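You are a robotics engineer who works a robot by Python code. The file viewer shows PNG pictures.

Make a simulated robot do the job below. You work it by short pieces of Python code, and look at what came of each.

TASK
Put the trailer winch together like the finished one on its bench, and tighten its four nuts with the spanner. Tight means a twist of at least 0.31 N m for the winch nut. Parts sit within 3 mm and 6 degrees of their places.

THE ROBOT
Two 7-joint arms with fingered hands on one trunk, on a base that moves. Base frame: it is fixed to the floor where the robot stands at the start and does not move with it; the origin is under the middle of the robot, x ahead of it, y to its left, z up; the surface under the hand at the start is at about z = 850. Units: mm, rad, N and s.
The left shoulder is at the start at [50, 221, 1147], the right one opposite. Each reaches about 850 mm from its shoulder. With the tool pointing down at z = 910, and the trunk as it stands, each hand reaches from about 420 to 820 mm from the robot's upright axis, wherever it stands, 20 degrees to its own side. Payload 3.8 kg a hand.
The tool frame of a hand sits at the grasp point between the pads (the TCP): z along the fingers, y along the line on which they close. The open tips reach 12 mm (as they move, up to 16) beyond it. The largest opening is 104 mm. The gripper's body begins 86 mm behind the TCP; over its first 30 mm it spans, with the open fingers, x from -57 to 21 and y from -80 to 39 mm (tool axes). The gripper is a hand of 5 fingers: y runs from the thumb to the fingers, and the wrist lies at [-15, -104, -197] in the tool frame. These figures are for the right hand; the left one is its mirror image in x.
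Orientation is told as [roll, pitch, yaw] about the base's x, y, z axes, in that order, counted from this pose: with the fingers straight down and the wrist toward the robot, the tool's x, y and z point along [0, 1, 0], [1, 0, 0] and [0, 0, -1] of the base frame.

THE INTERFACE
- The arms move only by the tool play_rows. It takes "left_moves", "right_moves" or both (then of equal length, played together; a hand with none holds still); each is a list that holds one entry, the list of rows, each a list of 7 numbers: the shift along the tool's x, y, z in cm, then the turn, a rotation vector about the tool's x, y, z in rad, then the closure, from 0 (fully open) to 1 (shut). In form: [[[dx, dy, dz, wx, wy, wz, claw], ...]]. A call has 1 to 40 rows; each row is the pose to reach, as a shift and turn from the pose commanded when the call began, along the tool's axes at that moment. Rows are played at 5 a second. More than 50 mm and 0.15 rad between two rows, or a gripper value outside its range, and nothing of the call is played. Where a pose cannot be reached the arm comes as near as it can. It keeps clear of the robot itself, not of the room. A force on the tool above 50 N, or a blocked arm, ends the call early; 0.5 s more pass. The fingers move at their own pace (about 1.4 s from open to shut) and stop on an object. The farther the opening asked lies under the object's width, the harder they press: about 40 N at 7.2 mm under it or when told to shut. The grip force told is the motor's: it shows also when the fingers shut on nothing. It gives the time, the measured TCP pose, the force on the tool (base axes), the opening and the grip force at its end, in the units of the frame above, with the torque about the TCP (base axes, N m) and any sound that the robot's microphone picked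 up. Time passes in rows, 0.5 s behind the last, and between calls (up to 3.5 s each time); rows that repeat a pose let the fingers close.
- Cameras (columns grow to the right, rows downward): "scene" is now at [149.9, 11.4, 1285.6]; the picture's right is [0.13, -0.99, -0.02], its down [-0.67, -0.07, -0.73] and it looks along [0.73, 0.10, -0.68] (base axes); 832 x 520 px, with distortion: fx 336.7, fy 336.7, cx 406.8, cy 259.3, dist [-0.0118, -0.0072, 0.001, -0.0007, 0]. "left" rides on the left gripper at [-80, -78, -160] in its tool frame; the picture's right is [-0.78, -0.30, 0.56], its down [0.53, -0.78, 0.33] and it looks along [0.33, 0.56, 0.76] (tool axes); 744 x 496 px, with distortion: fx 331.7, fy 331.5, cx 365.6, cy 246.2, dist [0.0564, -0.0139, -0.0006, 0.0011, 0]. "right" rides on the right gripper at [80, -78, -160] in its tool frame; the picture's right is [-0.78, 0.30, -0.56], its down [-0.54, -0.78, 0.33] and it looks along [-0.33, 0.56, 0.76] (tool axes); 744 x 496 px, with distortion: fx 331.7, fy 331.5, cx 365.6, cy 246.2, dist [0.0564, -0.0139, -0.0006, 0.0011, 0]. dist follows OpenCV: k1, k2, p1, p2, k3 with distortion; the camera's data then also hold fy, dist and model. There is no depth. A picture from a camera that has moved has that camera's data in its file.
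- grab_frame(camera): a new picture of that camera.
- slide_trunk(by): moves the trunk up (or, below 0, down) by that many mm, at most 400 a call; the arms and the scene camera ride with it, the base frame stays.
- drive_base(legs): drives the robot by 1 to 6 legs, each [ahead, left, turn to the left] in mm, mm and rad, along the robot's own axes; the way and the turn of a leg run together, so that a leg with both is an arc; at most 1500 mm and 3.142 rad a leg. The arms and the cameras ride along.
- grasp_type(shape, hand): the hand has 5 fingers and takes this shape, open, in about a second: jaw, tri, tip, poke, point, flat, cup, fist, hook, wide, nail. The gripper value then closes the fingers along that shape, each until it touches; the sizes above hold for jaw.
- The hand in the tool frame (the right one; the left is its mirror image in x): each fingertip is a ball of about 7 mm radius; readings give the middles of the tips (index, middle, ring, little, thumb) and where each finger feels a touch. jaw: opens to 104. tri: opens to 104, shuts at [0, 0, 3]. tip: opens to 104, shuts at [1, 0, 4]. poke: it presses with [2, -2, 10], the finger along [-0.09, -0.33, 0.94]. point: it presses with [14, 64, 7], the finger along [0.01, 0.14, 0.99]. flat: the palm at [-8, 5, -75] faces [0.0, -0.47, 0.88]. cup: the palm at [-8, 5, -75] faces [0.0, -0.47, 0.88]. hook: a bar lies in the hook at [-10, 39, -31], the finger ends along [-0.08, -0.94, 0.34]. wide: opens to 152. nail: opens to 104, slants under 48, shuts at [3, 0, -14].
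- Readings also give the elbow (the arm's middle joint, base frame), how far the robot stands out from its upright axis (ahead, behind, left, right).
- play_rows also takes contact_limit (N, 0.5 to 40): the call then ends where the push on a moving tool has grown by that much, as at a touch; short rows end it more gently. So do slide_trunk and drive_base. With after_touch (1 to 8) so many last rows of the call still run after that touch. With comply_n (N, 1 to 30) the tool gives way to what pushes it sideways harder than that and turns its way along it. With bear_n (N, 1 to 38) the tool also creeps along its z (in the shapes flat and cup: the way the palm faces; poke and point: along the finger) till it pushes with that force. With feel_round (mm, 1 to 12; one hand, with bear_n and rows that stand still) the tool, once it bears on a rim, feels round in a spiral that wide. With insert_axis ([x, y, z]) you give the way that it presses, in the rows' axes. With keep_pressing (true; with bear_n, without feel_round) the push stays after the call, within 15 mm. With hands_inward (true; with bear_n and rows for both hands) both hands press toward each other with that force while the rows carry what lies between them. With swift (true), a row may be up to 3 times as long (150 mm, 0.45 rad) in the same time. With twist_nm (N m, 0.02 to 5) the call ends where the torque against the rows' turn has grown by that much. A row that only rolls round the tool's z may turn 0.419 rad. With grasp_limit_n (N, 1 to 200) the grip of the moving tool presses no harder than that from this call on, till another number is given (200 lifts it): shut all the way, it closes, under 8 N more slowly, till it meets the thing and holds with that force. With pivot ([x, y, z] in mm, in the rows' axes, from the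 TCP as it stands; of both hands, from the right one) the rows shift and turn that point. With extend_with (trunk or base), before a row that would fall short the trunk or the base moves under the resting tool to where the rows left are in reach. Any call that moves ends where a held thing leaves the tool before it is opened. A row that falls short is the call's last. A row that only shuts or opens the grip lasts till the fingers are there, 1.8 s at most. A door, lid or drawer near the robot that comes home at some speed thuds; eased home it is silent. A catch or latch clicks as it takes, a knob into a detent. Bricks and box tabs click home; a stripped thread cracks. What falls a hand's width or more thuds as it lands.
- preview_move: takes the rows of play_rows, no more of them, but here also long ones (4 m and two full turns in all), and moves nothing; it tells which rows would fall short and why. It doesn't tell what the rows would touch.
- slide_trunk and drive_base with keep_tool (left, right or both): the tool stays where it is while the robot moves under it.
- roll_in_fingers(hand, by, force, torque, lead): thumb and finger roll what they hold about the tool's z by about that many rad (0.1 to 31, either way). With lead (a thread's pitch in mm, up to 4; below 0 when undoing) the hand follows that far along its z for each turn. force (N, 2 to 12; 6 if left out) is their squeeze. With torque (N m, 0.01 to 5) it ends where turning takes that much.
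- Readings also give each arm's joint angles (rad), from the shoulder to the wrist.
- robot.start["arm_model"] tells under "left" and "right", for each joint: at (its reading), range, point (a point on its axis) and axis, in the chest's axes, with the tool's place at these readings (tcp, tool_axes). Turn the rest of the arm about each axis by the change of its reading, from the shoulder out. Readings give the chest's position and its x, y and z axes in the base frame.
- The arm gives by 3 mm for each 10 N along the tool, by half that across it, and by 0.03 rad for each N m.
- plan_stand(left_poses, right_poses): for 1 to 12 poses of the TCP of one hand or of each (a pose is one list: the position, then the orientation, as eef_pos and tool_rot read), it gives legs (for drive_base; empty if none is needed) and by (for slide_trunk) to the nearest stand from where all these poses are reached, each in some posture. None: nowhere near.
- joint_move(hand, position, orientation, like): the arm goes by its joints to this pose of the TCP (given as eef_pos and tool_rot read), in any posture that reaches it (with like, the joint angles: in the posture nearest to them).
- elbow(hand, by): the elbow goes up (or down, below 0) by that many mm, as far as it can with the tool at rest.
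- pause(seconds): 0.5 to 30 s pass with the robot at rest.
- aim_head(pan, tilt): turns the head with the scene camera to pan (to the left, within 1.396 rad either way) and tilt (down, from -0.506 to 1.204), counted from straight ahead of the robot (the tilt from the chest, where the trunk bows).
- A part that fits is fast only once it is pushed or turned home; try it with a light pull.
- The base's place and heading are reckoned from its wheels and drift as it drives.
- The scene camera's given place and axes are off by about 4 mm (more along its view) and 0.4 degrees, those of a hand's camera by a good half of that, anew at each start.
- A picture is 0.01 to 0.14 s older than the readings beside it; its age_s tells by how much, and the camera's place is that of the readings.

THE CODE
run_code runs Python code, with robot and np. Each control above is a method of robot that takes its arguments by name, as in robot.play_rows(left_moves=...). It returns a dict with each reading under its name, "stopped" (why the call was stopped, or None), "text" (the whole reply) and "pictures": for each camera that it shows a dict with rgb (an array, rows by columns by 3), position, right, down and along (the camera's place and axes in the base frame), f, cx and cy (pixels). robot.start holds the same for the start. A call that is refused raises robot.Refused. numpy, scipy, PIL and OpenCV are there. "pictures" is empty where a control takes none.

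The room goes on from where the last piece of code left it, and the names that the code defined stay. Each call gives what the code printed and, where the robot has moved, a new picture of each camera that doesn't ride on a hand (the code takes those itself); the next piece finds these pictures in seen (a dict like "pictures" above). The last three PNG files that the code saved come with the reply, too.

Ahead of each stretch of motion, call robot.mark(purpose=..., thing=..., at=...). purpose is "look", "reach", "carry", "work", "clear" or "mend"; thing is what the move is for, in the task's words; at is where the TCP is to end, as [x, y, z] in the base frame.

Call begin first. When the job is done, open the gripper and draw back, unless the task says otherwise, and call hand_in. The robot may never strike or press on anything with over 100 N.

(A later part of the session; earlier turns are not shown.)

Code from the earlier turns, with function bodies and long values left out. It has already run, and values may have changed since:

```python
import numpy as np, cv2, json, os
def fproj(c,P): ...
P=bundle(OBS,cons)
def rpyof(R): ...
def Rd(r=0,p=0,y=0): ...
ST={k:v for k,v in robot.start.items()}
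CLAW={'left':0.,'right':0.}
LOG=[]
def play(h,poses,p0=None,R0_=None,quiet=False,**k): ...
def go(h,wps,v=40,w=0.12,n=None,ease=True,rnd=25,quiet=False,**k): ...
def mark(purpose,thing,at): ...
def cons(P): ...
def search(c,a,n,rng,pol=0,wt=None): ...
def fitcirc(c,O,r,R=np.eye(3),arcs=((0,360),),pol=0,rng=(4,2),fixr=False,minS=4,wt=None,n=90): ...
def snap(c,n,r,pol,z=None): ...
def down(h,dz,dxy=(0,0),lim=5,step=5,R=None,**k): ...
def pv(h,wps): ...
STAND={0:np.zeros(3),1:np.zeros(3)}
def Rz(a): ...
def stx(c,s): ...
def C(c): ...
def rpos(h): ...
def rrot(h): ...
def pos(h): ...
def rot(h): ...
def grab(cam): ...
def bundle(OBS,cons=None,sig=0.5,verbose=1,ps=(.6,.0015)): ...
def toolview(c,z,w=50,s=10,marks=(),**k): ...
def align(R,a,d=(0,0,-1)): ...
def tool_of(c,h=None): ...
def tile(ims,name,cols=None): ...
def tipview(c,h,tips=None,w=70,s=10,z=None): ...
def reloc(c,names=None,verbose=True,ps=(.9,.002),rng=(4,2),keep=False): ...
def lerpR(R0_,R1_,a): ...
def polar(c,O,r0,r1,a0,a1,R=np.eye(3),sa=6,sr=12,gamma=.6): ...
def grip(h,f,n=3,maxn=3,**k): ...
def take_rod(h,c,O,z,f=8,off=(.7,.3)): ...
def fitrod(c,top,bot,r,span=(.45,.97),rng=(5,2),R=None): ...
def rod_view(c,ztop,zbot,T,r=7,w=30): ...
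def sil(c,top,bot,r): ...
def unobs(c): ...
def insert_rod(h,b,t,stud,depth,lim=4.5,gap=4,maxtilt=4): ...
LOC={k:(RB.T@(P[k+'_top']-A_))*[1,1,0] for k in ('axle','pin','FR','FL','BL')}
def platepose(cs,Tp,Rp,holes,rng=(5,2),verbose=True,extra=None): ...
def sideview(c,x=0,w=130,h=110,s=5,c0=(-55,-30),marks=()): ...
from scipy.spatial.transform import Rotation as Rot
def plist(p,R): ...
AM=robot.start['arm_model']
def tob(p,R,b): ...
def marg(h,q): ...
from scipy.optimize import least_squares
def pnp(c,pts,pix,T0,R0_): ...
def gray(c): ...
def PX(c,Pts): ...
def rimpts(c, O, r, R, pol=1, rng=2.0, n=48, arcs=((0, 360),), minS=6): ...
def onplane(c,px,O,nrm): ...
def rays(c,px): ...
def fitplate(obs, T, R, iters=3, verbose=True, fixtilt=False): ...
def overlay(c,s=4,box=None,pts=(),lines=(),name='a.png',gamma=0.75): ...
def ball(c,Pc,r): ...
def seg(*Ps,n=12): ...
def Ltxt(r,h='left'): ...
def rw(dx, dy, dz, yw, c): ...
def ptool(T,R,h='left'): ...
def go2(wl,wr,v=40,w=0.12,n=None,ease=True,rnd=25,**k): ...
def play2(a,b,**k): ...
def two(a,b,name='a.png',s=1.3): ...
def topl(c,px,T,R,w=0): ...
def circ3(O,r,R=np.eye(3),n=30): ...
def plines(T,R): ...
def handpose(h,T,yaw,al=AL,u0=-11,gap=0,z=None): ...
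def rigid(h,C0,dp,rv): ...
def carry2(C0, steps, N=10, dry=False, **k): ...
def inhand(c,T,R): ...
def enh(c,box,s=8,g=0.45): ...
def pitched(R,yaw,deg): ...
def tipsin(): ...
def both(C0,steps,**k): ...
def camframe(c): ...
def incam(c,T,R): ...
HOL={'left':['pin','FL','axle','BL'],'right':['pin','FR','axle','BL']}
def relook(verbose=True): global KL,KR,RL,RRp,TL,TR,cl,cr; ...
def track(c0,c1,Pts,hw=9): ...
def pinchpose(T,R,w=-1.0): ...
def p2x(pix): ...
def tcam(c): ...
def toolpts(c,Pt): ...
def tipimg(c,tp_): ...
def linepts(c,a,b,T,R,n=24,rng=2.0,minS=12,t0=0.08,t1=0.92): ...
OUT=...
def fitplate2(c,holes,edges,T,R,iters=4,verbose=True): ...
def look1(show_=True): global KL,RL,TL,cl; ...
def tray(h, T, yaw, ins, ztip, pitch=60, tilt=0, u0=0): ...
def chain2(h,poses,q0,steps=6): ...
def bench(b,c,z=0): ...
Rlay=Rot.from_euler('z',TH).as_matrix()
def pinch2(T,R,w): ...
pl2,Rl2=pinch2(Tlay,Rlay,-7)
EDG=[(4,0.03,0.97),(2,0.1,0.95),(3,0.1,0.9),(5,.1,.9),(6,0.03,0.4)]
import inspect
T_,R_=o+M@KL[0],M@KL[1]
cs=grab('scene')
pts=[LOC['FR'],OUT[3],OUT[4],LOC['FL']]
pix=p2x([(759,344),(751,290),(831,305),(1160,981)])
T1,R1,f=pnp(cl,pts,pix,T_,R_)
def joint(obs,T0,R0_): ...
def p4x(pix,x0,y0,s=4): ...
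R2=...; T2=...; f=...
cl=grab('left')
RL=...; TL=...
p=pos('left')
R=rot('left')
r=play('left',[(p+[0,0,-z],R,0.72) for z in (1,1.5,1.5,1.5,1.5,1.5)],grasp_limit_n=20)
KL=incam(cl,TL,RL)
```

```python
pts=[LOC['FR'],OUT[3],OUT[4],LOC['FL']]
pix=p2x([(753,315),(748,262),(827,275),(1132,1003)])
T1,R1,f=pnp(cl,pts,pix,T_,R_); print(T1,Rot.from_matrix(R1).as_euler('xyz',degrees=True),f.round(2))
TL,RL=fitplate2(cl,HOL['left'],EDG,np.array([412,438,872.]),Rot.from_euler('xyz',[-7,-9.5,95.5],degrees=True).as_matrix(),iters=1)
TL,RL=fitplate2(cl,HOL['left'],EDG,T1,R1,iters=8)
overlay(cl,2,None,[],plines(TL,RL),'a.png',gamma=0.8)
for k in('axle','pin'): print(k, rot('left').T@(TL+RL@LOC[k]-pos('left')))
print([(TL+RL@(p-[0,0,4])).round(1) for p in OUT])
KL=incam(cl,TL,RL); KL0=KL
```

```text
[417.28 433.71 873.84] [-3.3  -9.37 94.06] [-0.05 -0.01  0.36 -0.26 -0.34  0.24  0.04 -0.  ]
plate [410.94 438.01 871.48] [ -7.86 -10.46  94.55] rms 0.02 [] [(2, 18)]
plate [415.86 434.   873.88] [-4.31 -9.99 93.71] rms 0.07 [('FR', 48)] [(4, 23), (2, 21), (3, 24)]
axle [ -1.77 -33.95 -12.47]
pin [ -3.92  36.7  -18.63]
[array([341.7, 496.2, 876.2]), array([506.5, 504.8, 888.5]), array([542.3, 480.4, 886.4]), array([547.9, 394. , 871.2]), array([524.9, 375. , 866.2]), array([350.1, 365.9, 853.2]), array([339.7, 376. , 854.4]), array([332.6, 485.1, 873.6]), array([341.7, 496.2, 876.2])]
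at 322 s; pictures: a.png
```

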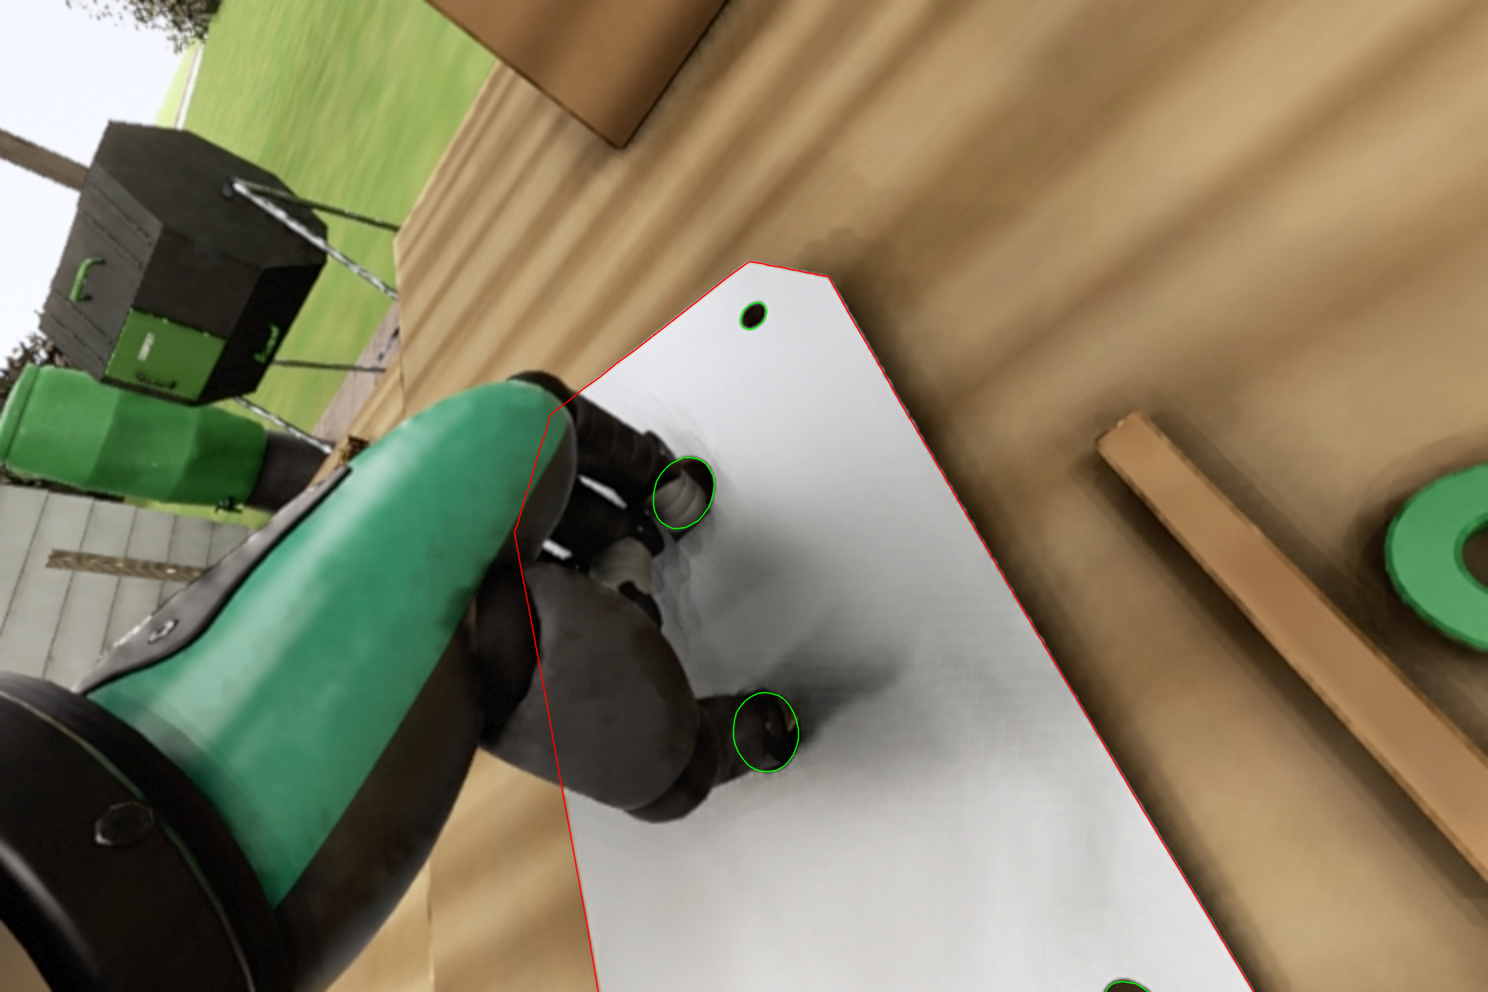

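```python
mark('carry','top plate',pl2)
p=pos('left');R=rot('left')
Rn=Rd(-0.5,0,5.5)
r=go('left',[(p+[0,0,10],R,0.72),(p+[0,0,28],Rn,0.72)],n=9)
print(r['left_fingertips'])
cl=grab('left'); o,M=camframe(cl); T_,R_=o+M@KL[0],M@KL[1]
overlay(cl,2,None,[],plines(T_,R_),'a.png',gamma=0.8)
```

```text
left t 324.2 pos [448.9, 443.3, 886.5] rot [-0.3 -0.1  5.6] F [0.3, -0.8, -7.5] T [0.03, -0.05, 0.02] w 31.3 g 13.7 stopped None
   | left_touch: [[-2.1, 27.0, -19.4], [11.1, 26.8, -22.1], -, -, [-1.1, -21.6, -5.1]]
   | left joints allow a turn about the tool's z of: [0.175, -2.793]
[[-1.0, 19.1, 3.2], [8.7, -2.2, -59.2], [24.9, -4.8, -65.2], [37.3, -5.3, -70.2], [-0.5, -22.8, 2.0]]
at 324 s; pictures: scene, a.png
```

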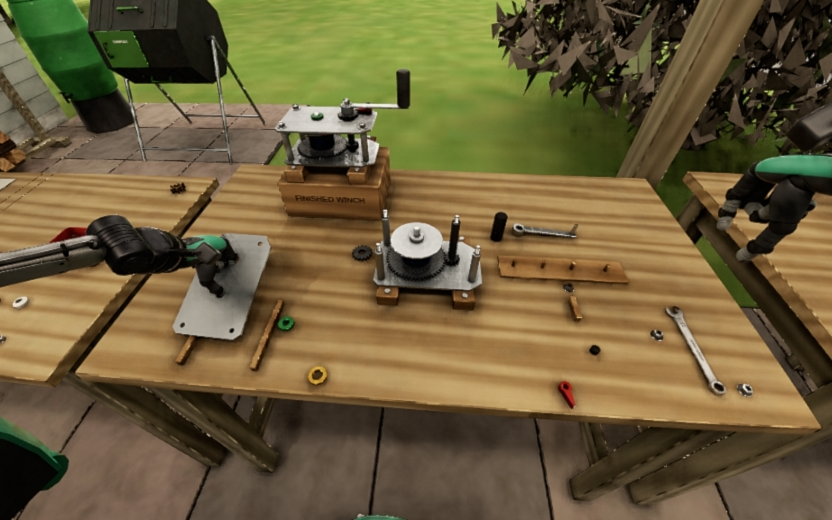

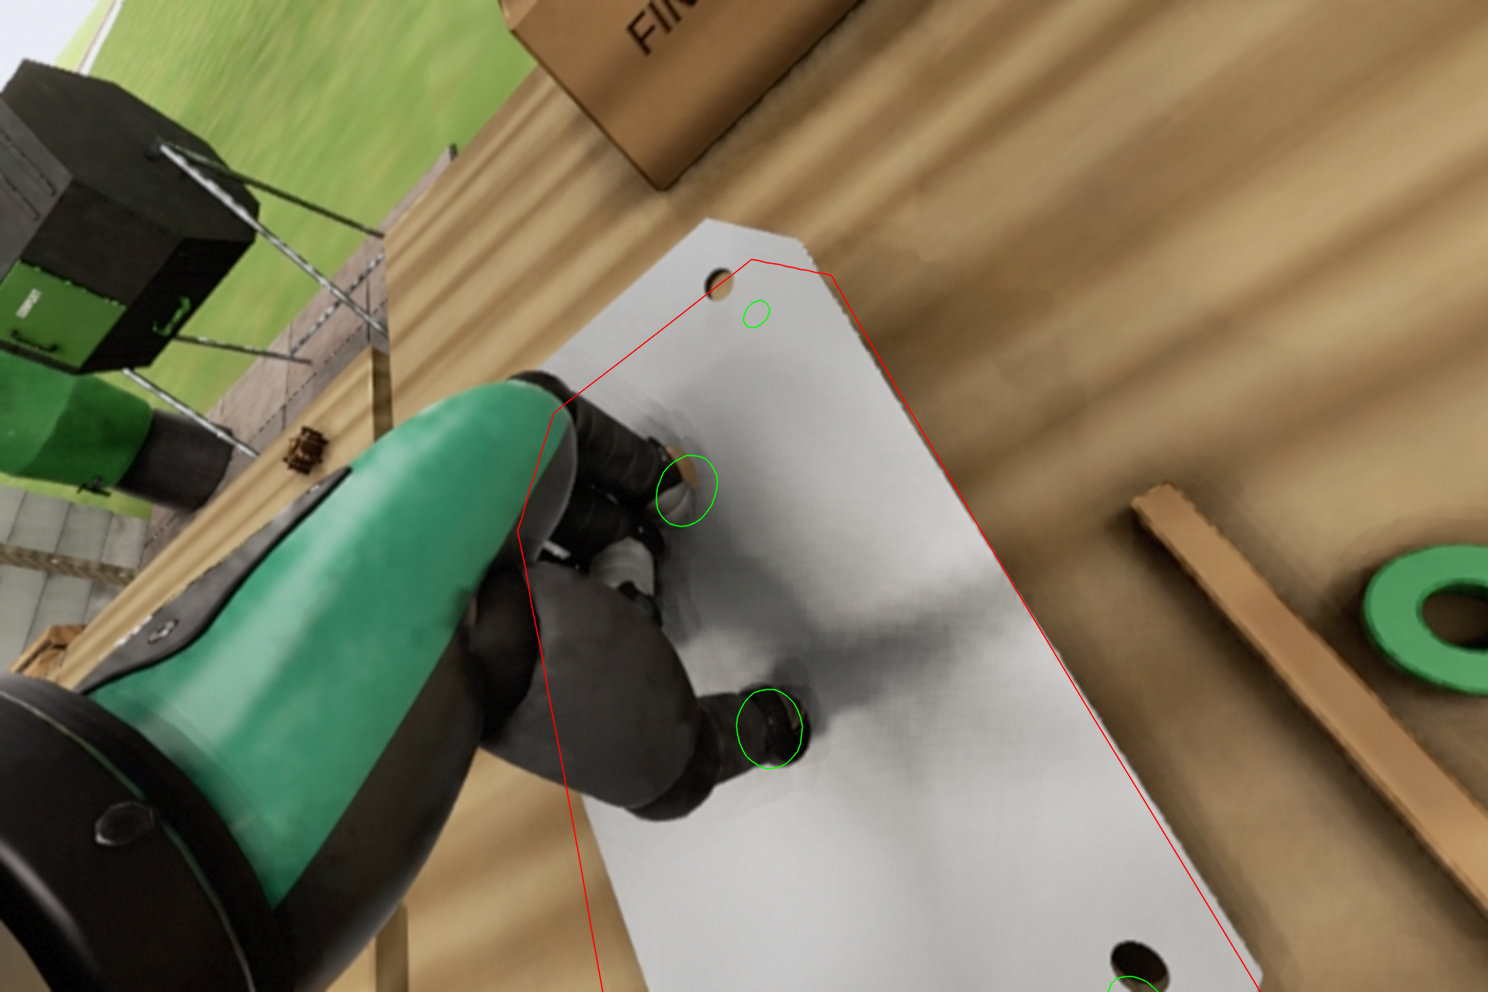

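```python
pts=[LOC['FR'],OUT[3],OUT[4],LOC['FL'],OUT[5]]
pix=p2x([(719,285),(707,218),(801,240),(1139,967),(1263,974)])
T1,R1,f=pnp(cl,pts,pix,T_,R_); print(T1,Rot.from_matrix(R1).as_euler('xyz',degrees=True),f.round(2))
TL,RL=fitplate2(cl,HOL['left'],EDG,T1,R1,iters=8)
overlay(cl,2,None,[],plines(TL,RL),'a.png',gamma=0.8)
for k in('axle','pin'): print(k, rot('left').T@(TL+RL@LOC[k]-pos('left')))
print([(TL+RL@(p-[0,0,4])).round(1) for p in OUT])
KL=incam(cl,TL,RL); KL0=KL
cs=grab('scene'); overlay(cs,4,(100,200,400,400),[],plines(TL,RL),'b.png')
```

```text
[414.58 438.45 895.64] [-17.49   0.4   94.1 ] [ 0.06 -0.17  0.15 -0.15 -0.26  0.29  0.11 -0.07 -0.06  0.07]
plate [414.94 438.47 895.78] [-16.98   1.27  93.93] rms 0.07 [('FR', 48), ('FL', 32)] [(4, 24), (2, 21), (3, 24)]
axle [ -0.94 -34.41  -9.34]
pin [ -2.55  33.47 -29.91]
[array([344.3, 499.5, 869.9]), array([502.2, 511.4, 918.2]), array([536.6, 487.4, 928.8]), array([542.6, 399.7, 930.8]), array([520.8, 379.9, 924.1]), array([353.4, 367.3, 872.8]), array([343.3, 377.3, 869.7]), array([335.7, 488. , 867.3]), array([344.3, 499.5, 869.9])]
at 324 s; pictures: a.png, b.png
```

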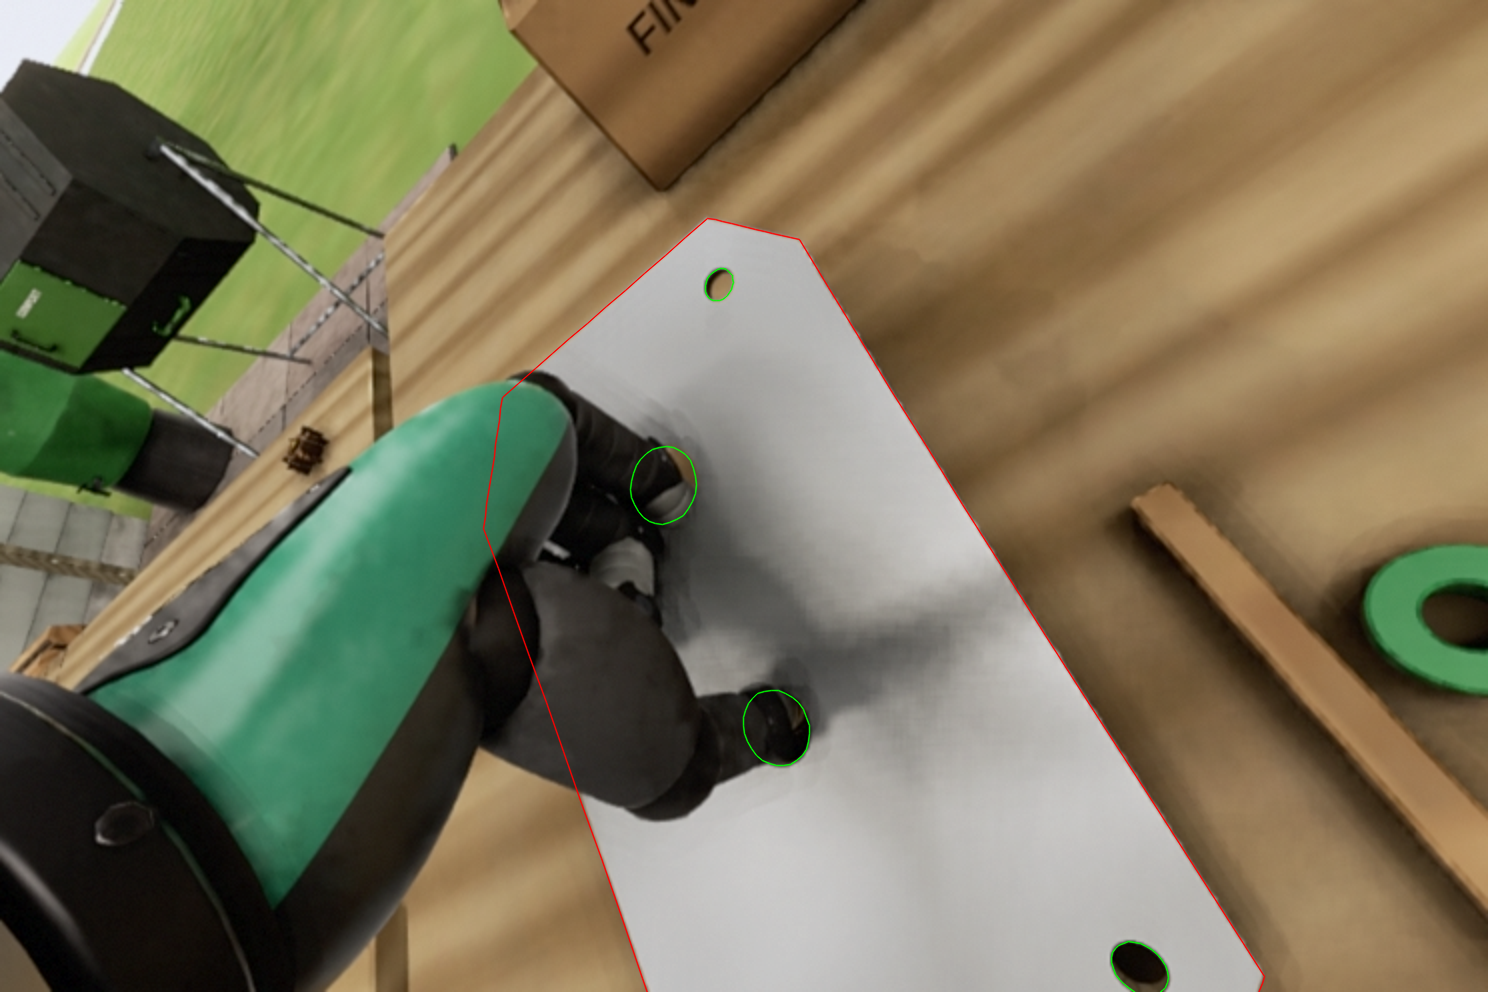

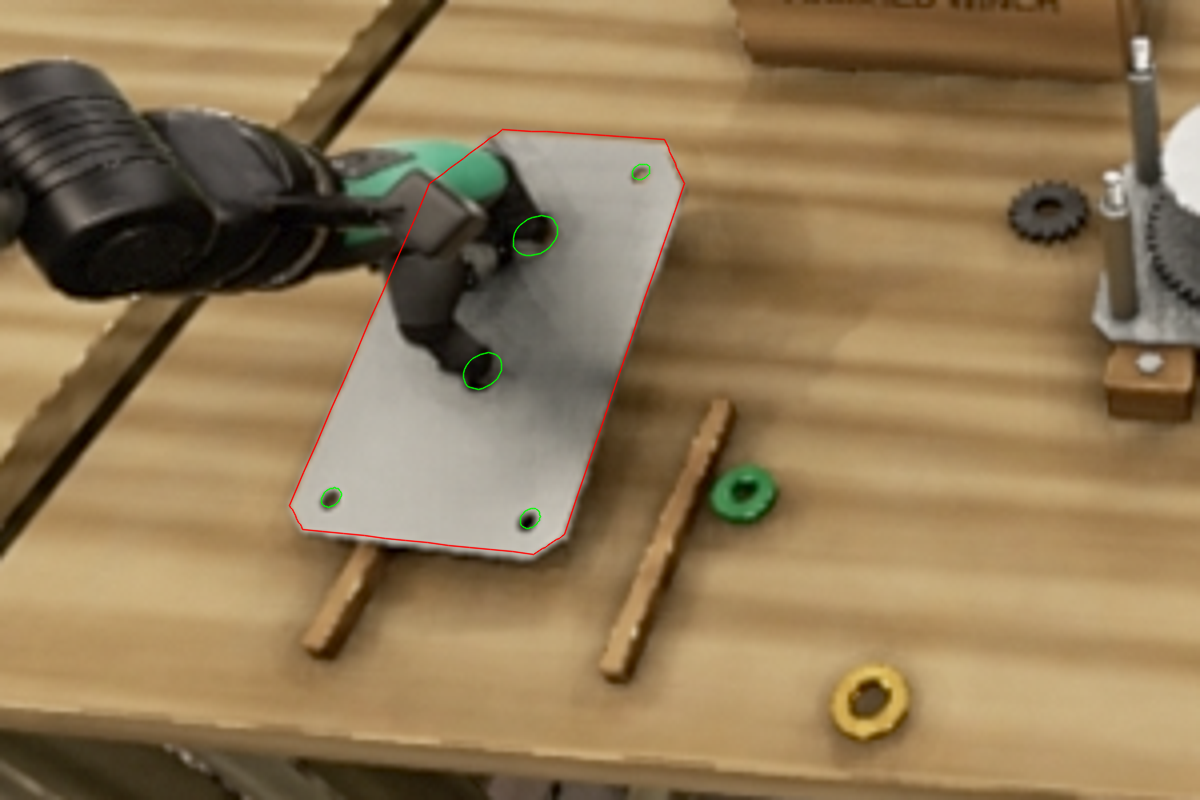

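```python
p=pos('left');R=rot('left')
Rg=Rd(0,0,-82); pg=np.array([339.5,381.9,903])
wps=[(p+[-2,-1,19],R,0.73),(pg,Rg,0.73)]
print(pv('left',[(w[0],w[1]) for w in wps]))
r=go('left',wps,v=16,w=0.10)
print(r['left_fingertips'])
cl=grab('left'); o,M=camframe(cl); T_,R_=o+M@KL[0],M@KL[1]
overlay(cl,2,None,[],plines(T_,R_),'a.png',gamma=0.8)
cs=grab('scene'); overlay(cs,4,(100,200,400,400),[],plines(T_,R_),'b.png')
```

```text
every row is in reach
left t 328.9 pos [339.5, 379.7, 906.8] rot [ -0.1  -0.3 -81.9] F [-0.1, 0.4, 0.3] T [0.0, -0.03, 0.0] w 25.9 g 0.1 stopped stopped in row 19 (left hand): the held thing left the tool; the commanded pose is now the measured one
   | left joints allow a turn about the tool's z of: [2.094, -0.873]
   | stopped in row 19 (left hand): the held thing left the tool; the commanded pose is now the measured one
[[0.9, 21.6, 3.9], [8.4, -4.3, -48.6], [25.7, -7.1, -54.9], [36.3, -7.7, -62.0], [-0.1, -22.0, 3.3]]
at 329 s; pictures: scene, a.png, b.png
```

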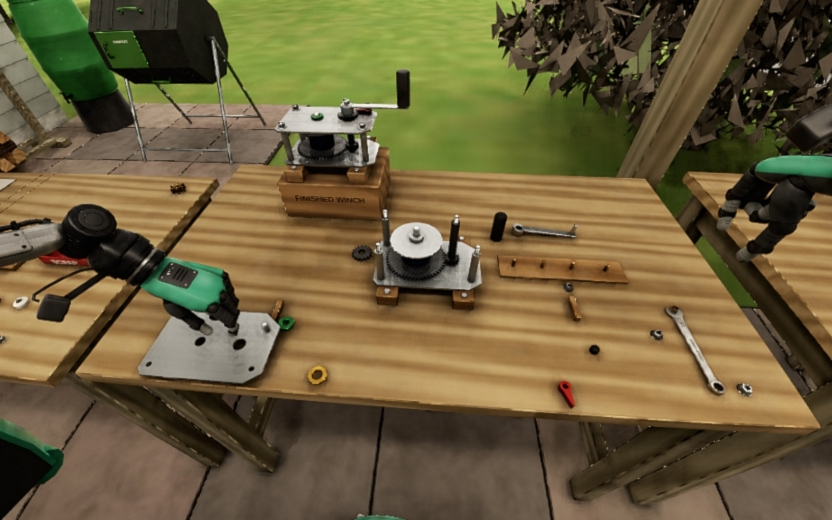

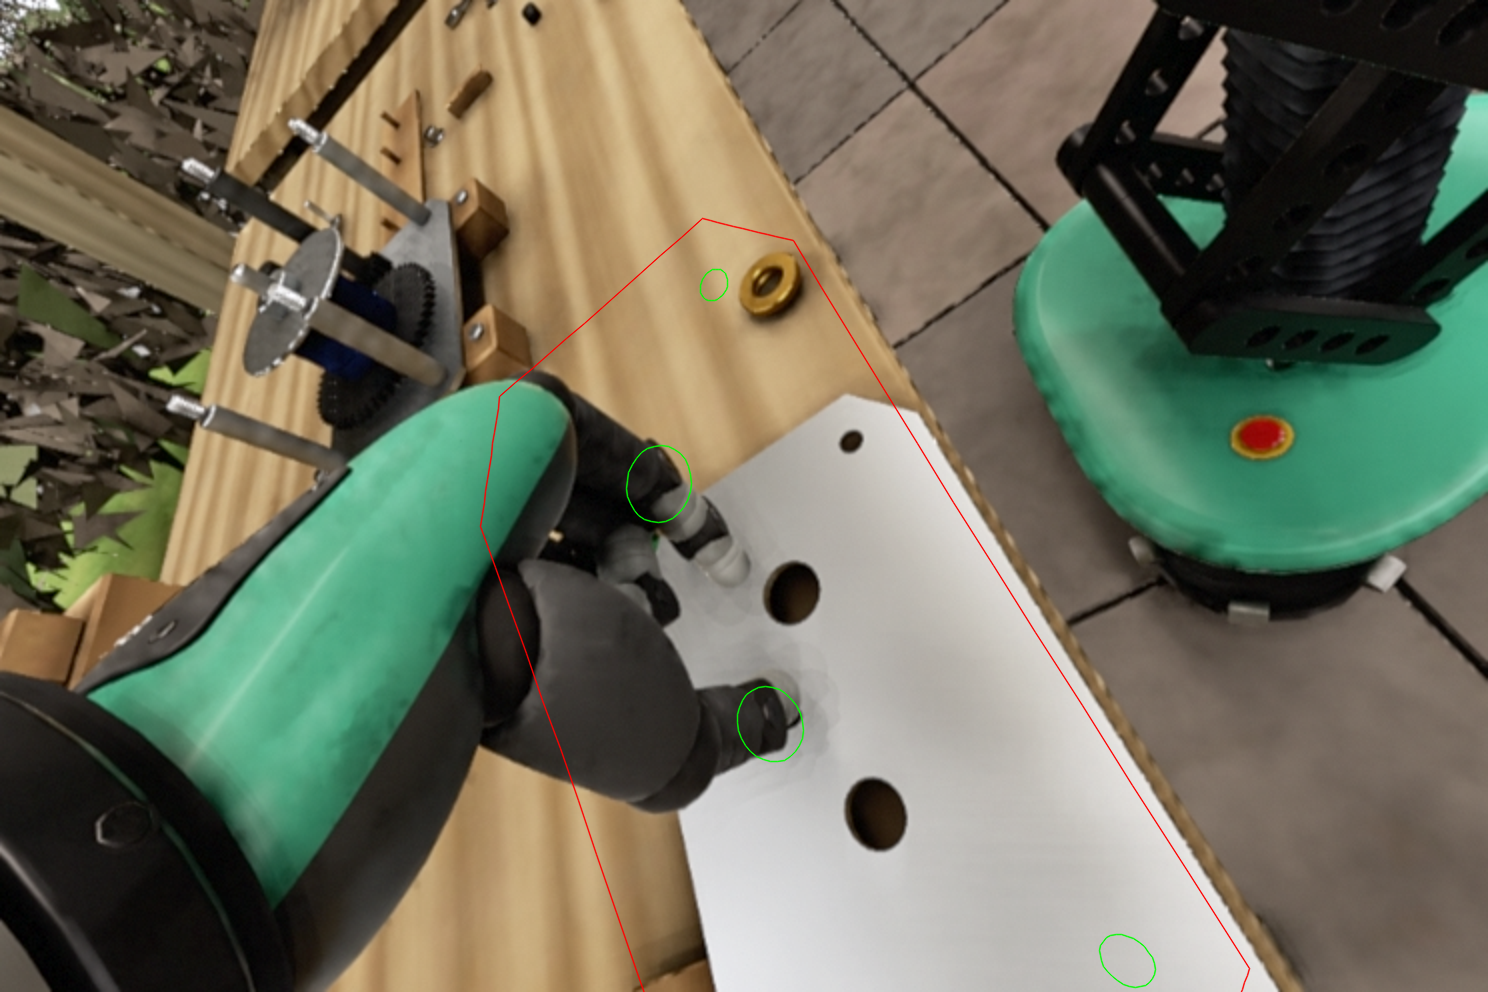

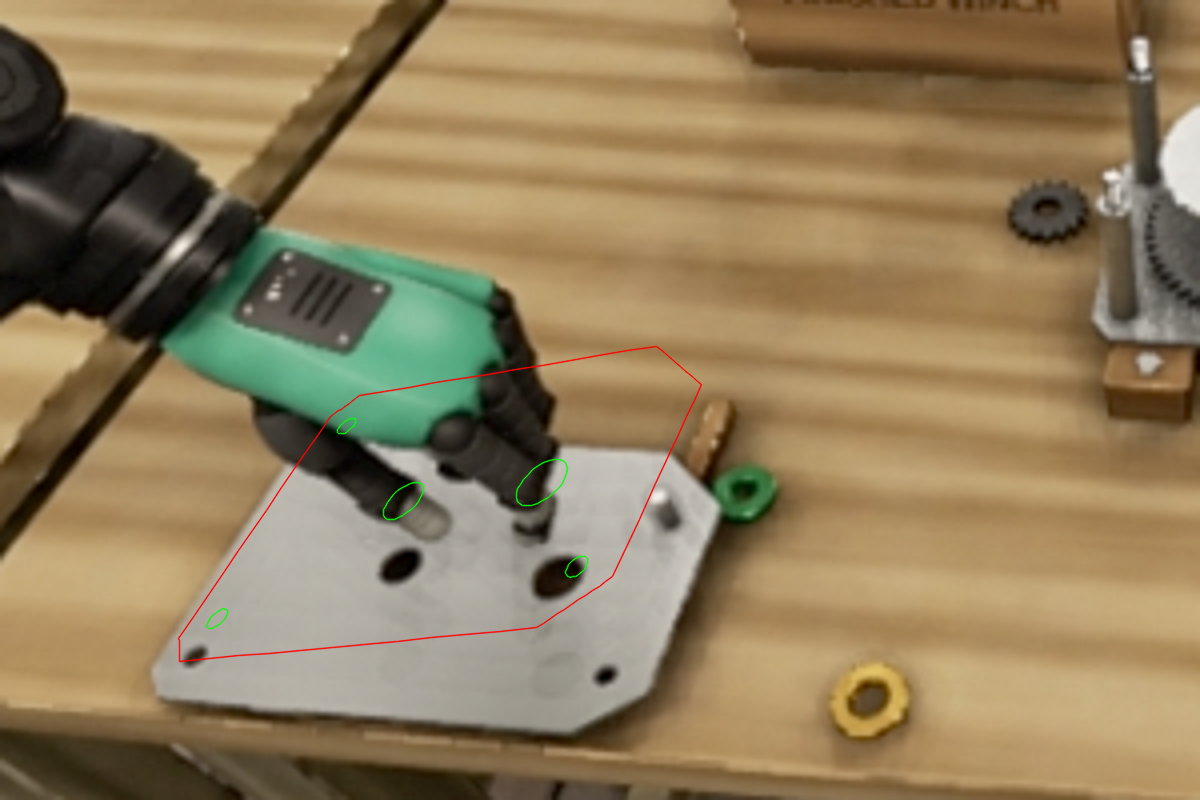

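```python
print(LOG[-1]['text'])
pts=[LOC['FR'],OUT[3],OUT[4],LOC['pin'],LOC['axle']]
pix=p2x([(851,441),(845,394),(917,412),(792,592),(876,814)])
T1,R1,f=pnp(cl,pts,pix,np.array([330,416,869.]),Rlay); print(T1,Rot.from_matrix(R1).as_euler('xyz',degrees=True),f.round(2))
TL,RL=fitplate2(cl,['FR','pin','axle'],[(4,0.03,0.97),(2,0.3,0.95),(3,0.1,0.9),(0,0.3,0.6)],T1,R1,iters=8)
overlay(cl,2,None,[],plines(TL,RL),'a.png',gamma=0.8)
Ts,Rs,f=pnp(cs,[LOC['FR'],LOC['FL'],LOC['pin'],LOC['axle']],p4x([(605,676),(195,656),(557,577),(401,565)],100,200),TL,RL); print(Ts,Rot.from_matrix(Rs).as_euler('xyz',degrees=True),f.round(2))
overlay(cs,4,(100,200,400,400),[],plines(TL,RL),'b.png')
```

```text
time: 328.9
left_eef_pos: [339.5, 379.7, 906.8]
left_tool_rot: [-0.002, -0.006, -1.429]
left_wrist_force: [-0.1, 0.4, 0.3]
left_wrist_torque: [0.0, -0.03, 0.0]
left_gripper_width: 25.9
left_gripper_force: 0.1
left_shape: tip
left_fingertips: [[0.9, 21.6, 3.9], [8.4, -4.3, -48.6], [25.7, -7.1, -54.9], [36.3, -7.7, -62.0], [-0.1, -22.0, 3.3]]
left_joint angles: [0.764, 1.609, -1.15, 1.778, 2.239, -1.033, -1.593]
left_elbow: [41.6, 514.9, 1243.4]
right_eef_pos: [497.8, -327.3, 1098.3]
right_tool_rot: [0.015, 0.005, 0.008]
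right_wrist_force: [-0.9, 0.1, 0.5]
right_wrist_torque: [-0.01, -0.03, 0.04]
right_gripper_width: 41.7
right_gripper_force: 0.1
right_shape: tip
right_fingertips: [[0.4, 28.6, 3.6], [-8.8, -4.1, -47.1], [-25.2, -7.1, -54.7], [-36.7, -7.7, -61.5], [-0.2, -30.1, 4.7]]
right_joint angles: [1.318, 1.354, -1.094, 1.963, 1.232, -1.222, 0.62]
right_elbow: [109.0, -501.9, 1232.9]
left joints allow a turn about the tool's z of: [2.094, -0.873]
trunk travel left (down, up): [-320.0, 136.0]
robot x, y, heading: [-4.6, -0.1, 0.0]
stands out: [551.0, 319.0, 569.0, 570.0]
chest position: [-17.7, -0.0, 1248.5]
chest axes: [[0.9987, 0.0, -0.0508], [0.0, 1.0, 0.0001], [0.0508, -0.0001, 0.9987]]
head pan, tilt: [0.199, 0.75]
stopped in row 19 (left hand): the held thing left the tool; the commanded pose is now the measured one
[329.82 435.48 874.18] [1.19 0.49 7.8 ] [-0.09  0.09  0.15 -0.04  0.19 -0.23 -0.3   0.5   0.04 -0.25]
plate [331.08 435.09 872.35] [0.17 0.1  7.18] rms 0.1 [('FR', 48), ('pin', 48), ('axle', 48)] [(4, 22), (2, 24), (3, 24), (0, 21)]
[326.95 433.46 870.38] [-0.26 -0.08  6.44] [ 0.    0.01  0.   -0.01  0.   -0.02 -0.    0.02]
at 329 s; pictures: a.png, b.png
```

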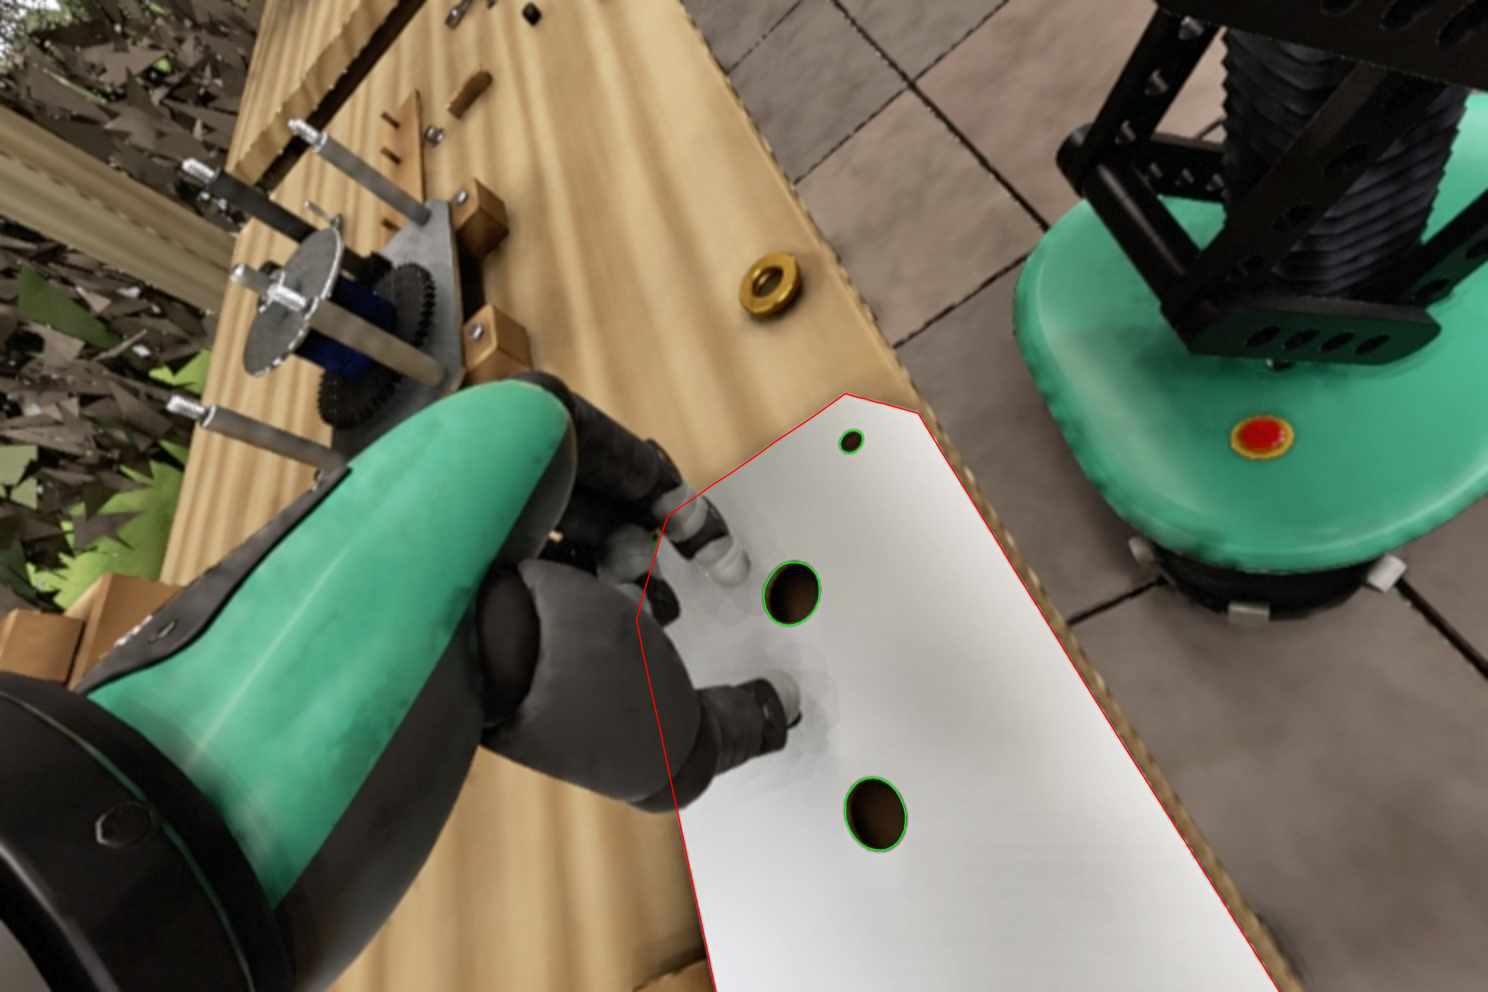

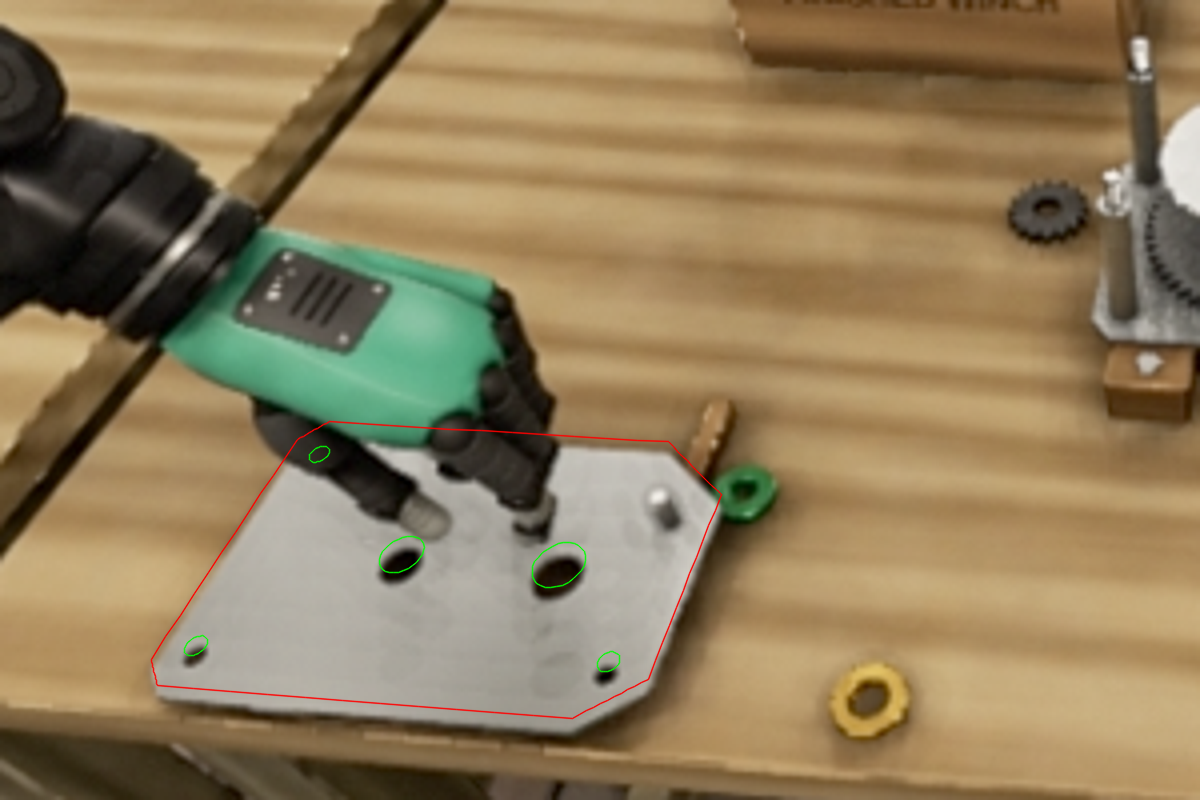

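```python
Tp=np.array([330.5,434.8,869.4]); Rp=Rlay.copy()
u_,v_,w_=Rp.T
Tq=Tp-v_*18
def ang(A,B): return np.degrees(np.linalg.norm(Rot.from_matrix(A@B.T).as_rotvec()))
for h in('left','right'):
    p,R=tray(h,Tq,7.25,16,857); print(h,p.round(1),np.degrees(rpyof(R)).round(1),[ (s,round(ang(R,Rd(0,30,s))),round(ang(rot(h),Rd(0,30,s)))) for s in(30,-30)])
```

```text
left [338.9 456.3 910.1] [ 0.  60.  97.2] [(30, 73, 115), (-30, 129, 60)]
right [354.7 331.9 910.1] [  0.   60.  -82.8] [(30, 115, 42), (-30, 60, 42)]
at 329 s; pictures: none, as the robot has not moved
```

```python
Tw=np.array([*P['axle_top'][:2],0])
def plan(h):
    T0=Tp if h=='left' else Tq
    via=(np.array([400,450,1000.]),Rd(0,30,30)) if h=='left' else (np.array([400,50,1000.]),Rd(0,30,-30))
    return [(pos(h),rot(h)),via,tray(h,T0,7.25,-14,920),tray(h,T0,7.25,-14,860),tray(h,Tq,7.25,16,857),tray(h,Tq,7.25,16,1015),tray(h,Tw,7.25,16,1015),tray(h,Tw,7.25,16,942),tray(h,Tw,7.25,-15,938)]
for h in('left','right'):
    pl=plan(h); out=chain2(h,pl,np.array(ST[h+'_joint angles']))
    print(h,np.array(AM[h]['range']).T.round(2))
    for (e,q),(p,R) in zip(out,pl): print(p.round(0),round(e,1),q.round(2),round(marg(h,q),2))
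    print(pv(h,pl[1:3]) if h=='right' else '')
```

```text
left [[-1.15 -0.4  -2.57  0.03 -2.86 -2.01 -3.  ]
 [ 2.97  2.57  2.57  2.51  2.86  2.01  3.  ]]
[340. 379. 907.] 0.0 [ 0.77  1.6  -1.15  1.78  2.23 -1.04 -1.59] 0.63
[ 400.  450. 1000.] 0.0 [ 0.93  1.47 -0.9   1.71  1.42 -1.47  0.75] 0.54
[333. 504. 973.] 0.0 [ 0.79  1.76 -1.14  1.5   2.16 -1.28  1.3 ] 0.7
[333. 504. 913.] 0.0 [ 0.74  1.66 -1.21  1.42  2.17 -1.17  1.24] 0.69
[339. 456. 910.] 0.0 [ 0.74  1.69 -1.21  1.59  2.12 -1.09  1.38] 0.75
[ 339.  456. 1068.] 0.0 [ 0.87  1.86 -0.96  1.7   2.16 -1.43  1.53] 0.58
[ 583.  137. 1068.] 0.0 [ 1.3   0.67 -1.02  1.28  1.54 -1.58  2.24] 0.43
[583. 137. 995.] 0.0 [ 1.19  0.66 -1.05  1.26  1.5  -1.45  2.18] 0.55
[579. 168. 991.] 0.0 [ 1.17  0.72 -1.04  1.27  1.53 -1.46  2.13] 0.55

right [[-1.15 -0.4  -2.57  0.03 -2.86 -2.01 -3.  ]
 [ 2.97  2.57  2.57  2.51  2.86  2.01  3.  ]]
[ 498. -328. 1098.] 0.0 [ 1.32  1.36 -1.09  1.96  1.23 -1.22  0.62] 0.55
[ 400.   50. 1000.] 0.0 [ 1.43  0.31 -1.43  1.69  1.28 -1.71  1.88] 0.3
[358. 302. 973.] 0.0 [ 1.07 -0.22 -1.26  1.29  1.05 -1.41  2.8 ] 0.18
[358. 302. 913.] 0.0 [ 1.02 -0.22 -1.35  1.2   1.05 -1.28  2.75] 0.19
[355. 332. 910.] 0.0 [ 1.11 -0.32 -1.46  1.05  1.16 -1.18  2.76] 0.08
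[ 355.  332. 1068.] 0.0 [ 1.59 -0.28 -1.51  1.19  1.61 -1.24  2.91] 0.1
[ 599.   12. 1068.] 0.0 [ 1.68  0.26 -1.66  0.86  2.03 -1.37  2.  ] 0.63
[599.  12. 995.] 0.0 [ 1.57  0.24 -1.7   0.83  2.   -1.27  1.95] 0.64
[603. -18. 991.] 0.0 [ 1.56  0.3  -1.69  0.84  2.   -1.28  1.9 ] 0.7
every row is in reach
at 329 s; pictures: scene
```

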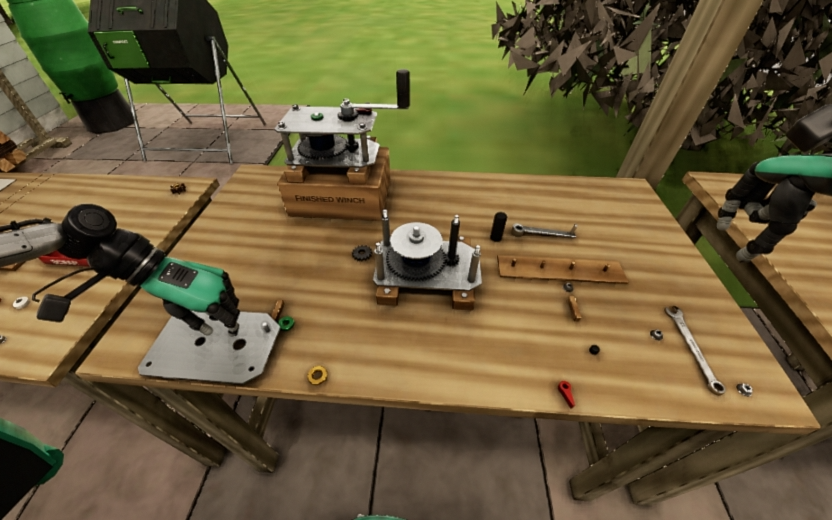

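```python
print(STAND)
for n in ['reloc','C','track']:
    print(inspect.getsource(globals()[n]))
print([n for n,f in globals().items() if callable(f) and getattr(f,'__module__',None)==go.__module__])
print(sorted(set(tuple(l['robot x, y, heading']) for l in LOG if 'robot x, y, heading' in l))[::6])
ch=(np.array(ST['chest position'])+[0,100,0],np.array(ST['chest axes']).T)
for h in('left','right'):
    pl=plan(h); q=np.array(ST[h+'_joint angles'])
    pl=[(p-[0,100,0],R) if i>1 else (p,R) for i,(p,R) in enumerate(pl)]
    out=chain2(h,pl,q)
    for (e,q),(p,R) in zip(out,pl): print(p.round(0),round(e,1),q.round(2),round(marg(h,q),2))
```

```text
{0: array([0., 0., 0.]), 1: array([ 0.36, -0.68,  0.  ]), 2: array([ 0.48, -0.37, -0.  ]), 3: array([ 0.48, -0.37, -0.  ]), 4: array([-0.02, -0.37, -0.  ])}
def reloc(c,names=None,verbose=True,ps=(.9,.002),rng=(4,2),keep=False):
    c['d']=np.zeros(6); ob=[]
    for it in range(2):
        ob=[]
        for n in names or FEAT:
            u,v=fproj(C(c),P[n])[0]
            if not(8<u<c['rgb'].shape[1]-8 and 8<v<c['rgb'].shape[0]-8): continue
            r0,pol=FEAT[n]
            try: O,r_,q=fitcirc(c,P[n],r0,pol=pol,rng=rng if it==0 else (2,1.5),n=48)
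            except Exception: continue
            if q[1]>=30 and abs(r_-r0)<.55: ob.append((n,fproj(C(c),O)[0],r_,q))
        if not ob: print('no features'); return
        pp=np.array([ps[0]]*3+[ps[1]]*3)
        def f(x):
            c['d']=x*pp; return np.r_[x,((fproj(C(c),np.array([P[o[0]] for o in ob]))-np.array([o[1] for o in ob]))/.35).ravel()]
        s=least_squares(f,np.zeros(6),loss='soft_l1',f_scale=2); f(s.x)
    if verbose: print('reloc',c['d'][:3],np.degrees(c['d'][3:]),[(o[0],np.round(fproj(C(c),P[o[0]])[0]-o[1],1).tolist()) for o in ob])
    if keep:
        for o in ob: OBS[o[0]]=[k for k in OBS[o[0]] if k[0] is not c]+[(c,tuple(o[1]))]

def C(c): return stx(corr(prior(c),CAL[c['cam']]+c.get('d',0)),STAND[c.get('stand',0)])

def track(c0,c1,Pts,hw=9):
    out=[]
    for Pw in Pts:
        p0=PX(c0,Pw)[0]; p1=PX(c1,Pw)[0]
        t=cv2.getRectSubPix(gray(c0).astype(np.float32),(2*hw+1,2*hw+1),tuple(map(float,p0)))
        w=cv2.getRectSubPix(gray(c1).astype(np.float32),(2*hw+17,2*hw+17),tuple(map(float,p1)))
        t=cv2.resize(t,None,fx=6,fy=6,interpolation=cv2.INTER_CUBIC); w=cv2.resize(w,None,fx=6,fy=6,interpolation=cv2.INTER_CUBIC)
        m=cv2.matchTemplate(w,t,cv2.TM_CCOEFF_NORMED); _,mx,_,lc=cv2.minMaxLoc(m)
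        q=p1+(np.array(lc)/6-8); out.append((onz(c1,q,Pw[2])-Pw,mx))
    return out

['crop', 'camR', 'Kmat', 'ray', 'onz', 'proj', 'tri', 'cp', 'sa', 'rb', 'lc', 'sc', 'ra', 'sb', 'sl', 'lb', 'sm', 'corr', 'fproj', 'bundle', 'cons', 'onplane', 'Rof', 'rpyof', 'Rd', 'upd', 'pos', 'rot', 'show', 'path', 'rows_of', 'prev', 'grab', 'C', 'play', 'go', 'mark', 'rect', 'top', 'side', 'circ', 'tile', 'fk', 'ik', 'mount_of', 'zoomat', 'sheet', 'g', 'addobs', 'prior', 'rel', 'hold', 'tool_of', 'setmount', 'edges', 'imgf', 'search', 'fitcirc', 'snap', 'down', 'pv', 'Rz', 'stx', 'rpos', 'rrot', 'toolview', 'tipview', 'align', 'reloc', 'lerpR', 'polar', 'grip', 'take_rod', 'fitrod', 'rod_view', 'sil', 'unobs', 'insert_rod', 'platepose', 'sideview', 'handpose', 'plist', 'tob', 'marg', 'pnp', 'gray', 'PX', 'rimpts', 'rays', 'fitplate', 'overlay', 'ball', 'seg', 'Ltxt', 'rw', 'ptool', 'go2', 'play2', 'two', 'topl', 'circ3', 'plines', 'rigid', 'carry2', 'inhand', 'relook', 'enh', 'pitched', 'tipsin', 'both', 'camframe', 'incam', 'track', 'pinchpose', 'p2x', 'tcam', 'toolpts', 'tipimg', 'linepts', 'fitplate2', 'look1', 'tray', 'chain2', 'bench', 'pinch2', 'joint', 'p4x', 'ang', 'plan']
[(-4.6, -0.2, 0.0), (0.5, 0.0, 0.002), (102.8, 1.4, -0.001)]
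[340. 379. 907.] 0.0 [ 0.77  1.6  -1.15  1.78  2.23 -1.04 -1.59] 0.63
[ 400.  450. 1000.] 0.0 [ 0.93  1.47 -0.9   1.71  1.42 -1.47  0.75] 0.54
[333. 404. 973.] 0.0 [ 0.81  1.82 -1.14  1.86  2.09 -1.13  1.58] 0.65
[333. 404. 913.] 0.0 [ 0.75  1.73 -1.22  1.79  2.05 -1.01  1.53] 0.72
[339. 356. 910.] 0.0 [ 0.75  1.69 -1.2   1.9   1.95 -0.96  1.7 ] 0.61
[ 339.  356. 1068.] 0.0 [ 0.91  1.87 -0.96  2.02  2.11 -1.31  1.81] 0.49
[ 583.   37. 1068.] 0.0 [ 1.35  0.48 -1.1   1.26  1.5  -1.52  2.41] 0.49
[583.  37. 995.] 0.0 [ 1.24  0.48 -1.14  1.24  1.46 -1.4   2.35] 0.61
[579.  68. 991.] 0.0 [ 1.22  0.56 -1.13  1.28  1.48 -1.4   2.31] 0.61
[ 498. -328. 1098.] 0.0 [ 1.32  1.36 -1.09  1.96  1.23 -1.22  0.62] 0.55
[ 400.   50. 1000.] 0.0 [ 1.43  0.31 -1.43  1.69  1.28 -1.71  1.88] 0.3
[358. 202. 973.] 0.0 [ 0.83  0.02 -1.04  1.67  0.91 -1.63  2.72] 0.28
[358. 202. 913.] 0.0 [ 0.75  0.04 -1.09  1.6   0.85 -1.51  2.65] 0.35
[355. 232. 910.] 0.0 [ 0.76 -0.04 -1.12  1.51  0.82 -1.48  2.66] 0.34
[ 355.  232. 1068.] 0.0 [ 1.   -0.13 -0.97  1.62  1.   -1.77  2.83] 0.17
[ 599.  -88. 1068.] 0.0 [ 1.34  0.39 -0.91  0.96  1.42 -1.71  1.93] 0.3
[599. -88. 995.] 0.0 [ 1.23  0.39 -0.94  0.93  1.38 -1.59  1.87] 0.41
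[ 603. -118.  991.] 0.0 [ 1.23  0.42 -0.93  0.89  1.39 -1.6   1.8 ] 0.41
at 329 s; pictures: none, as the robot has not moved
```

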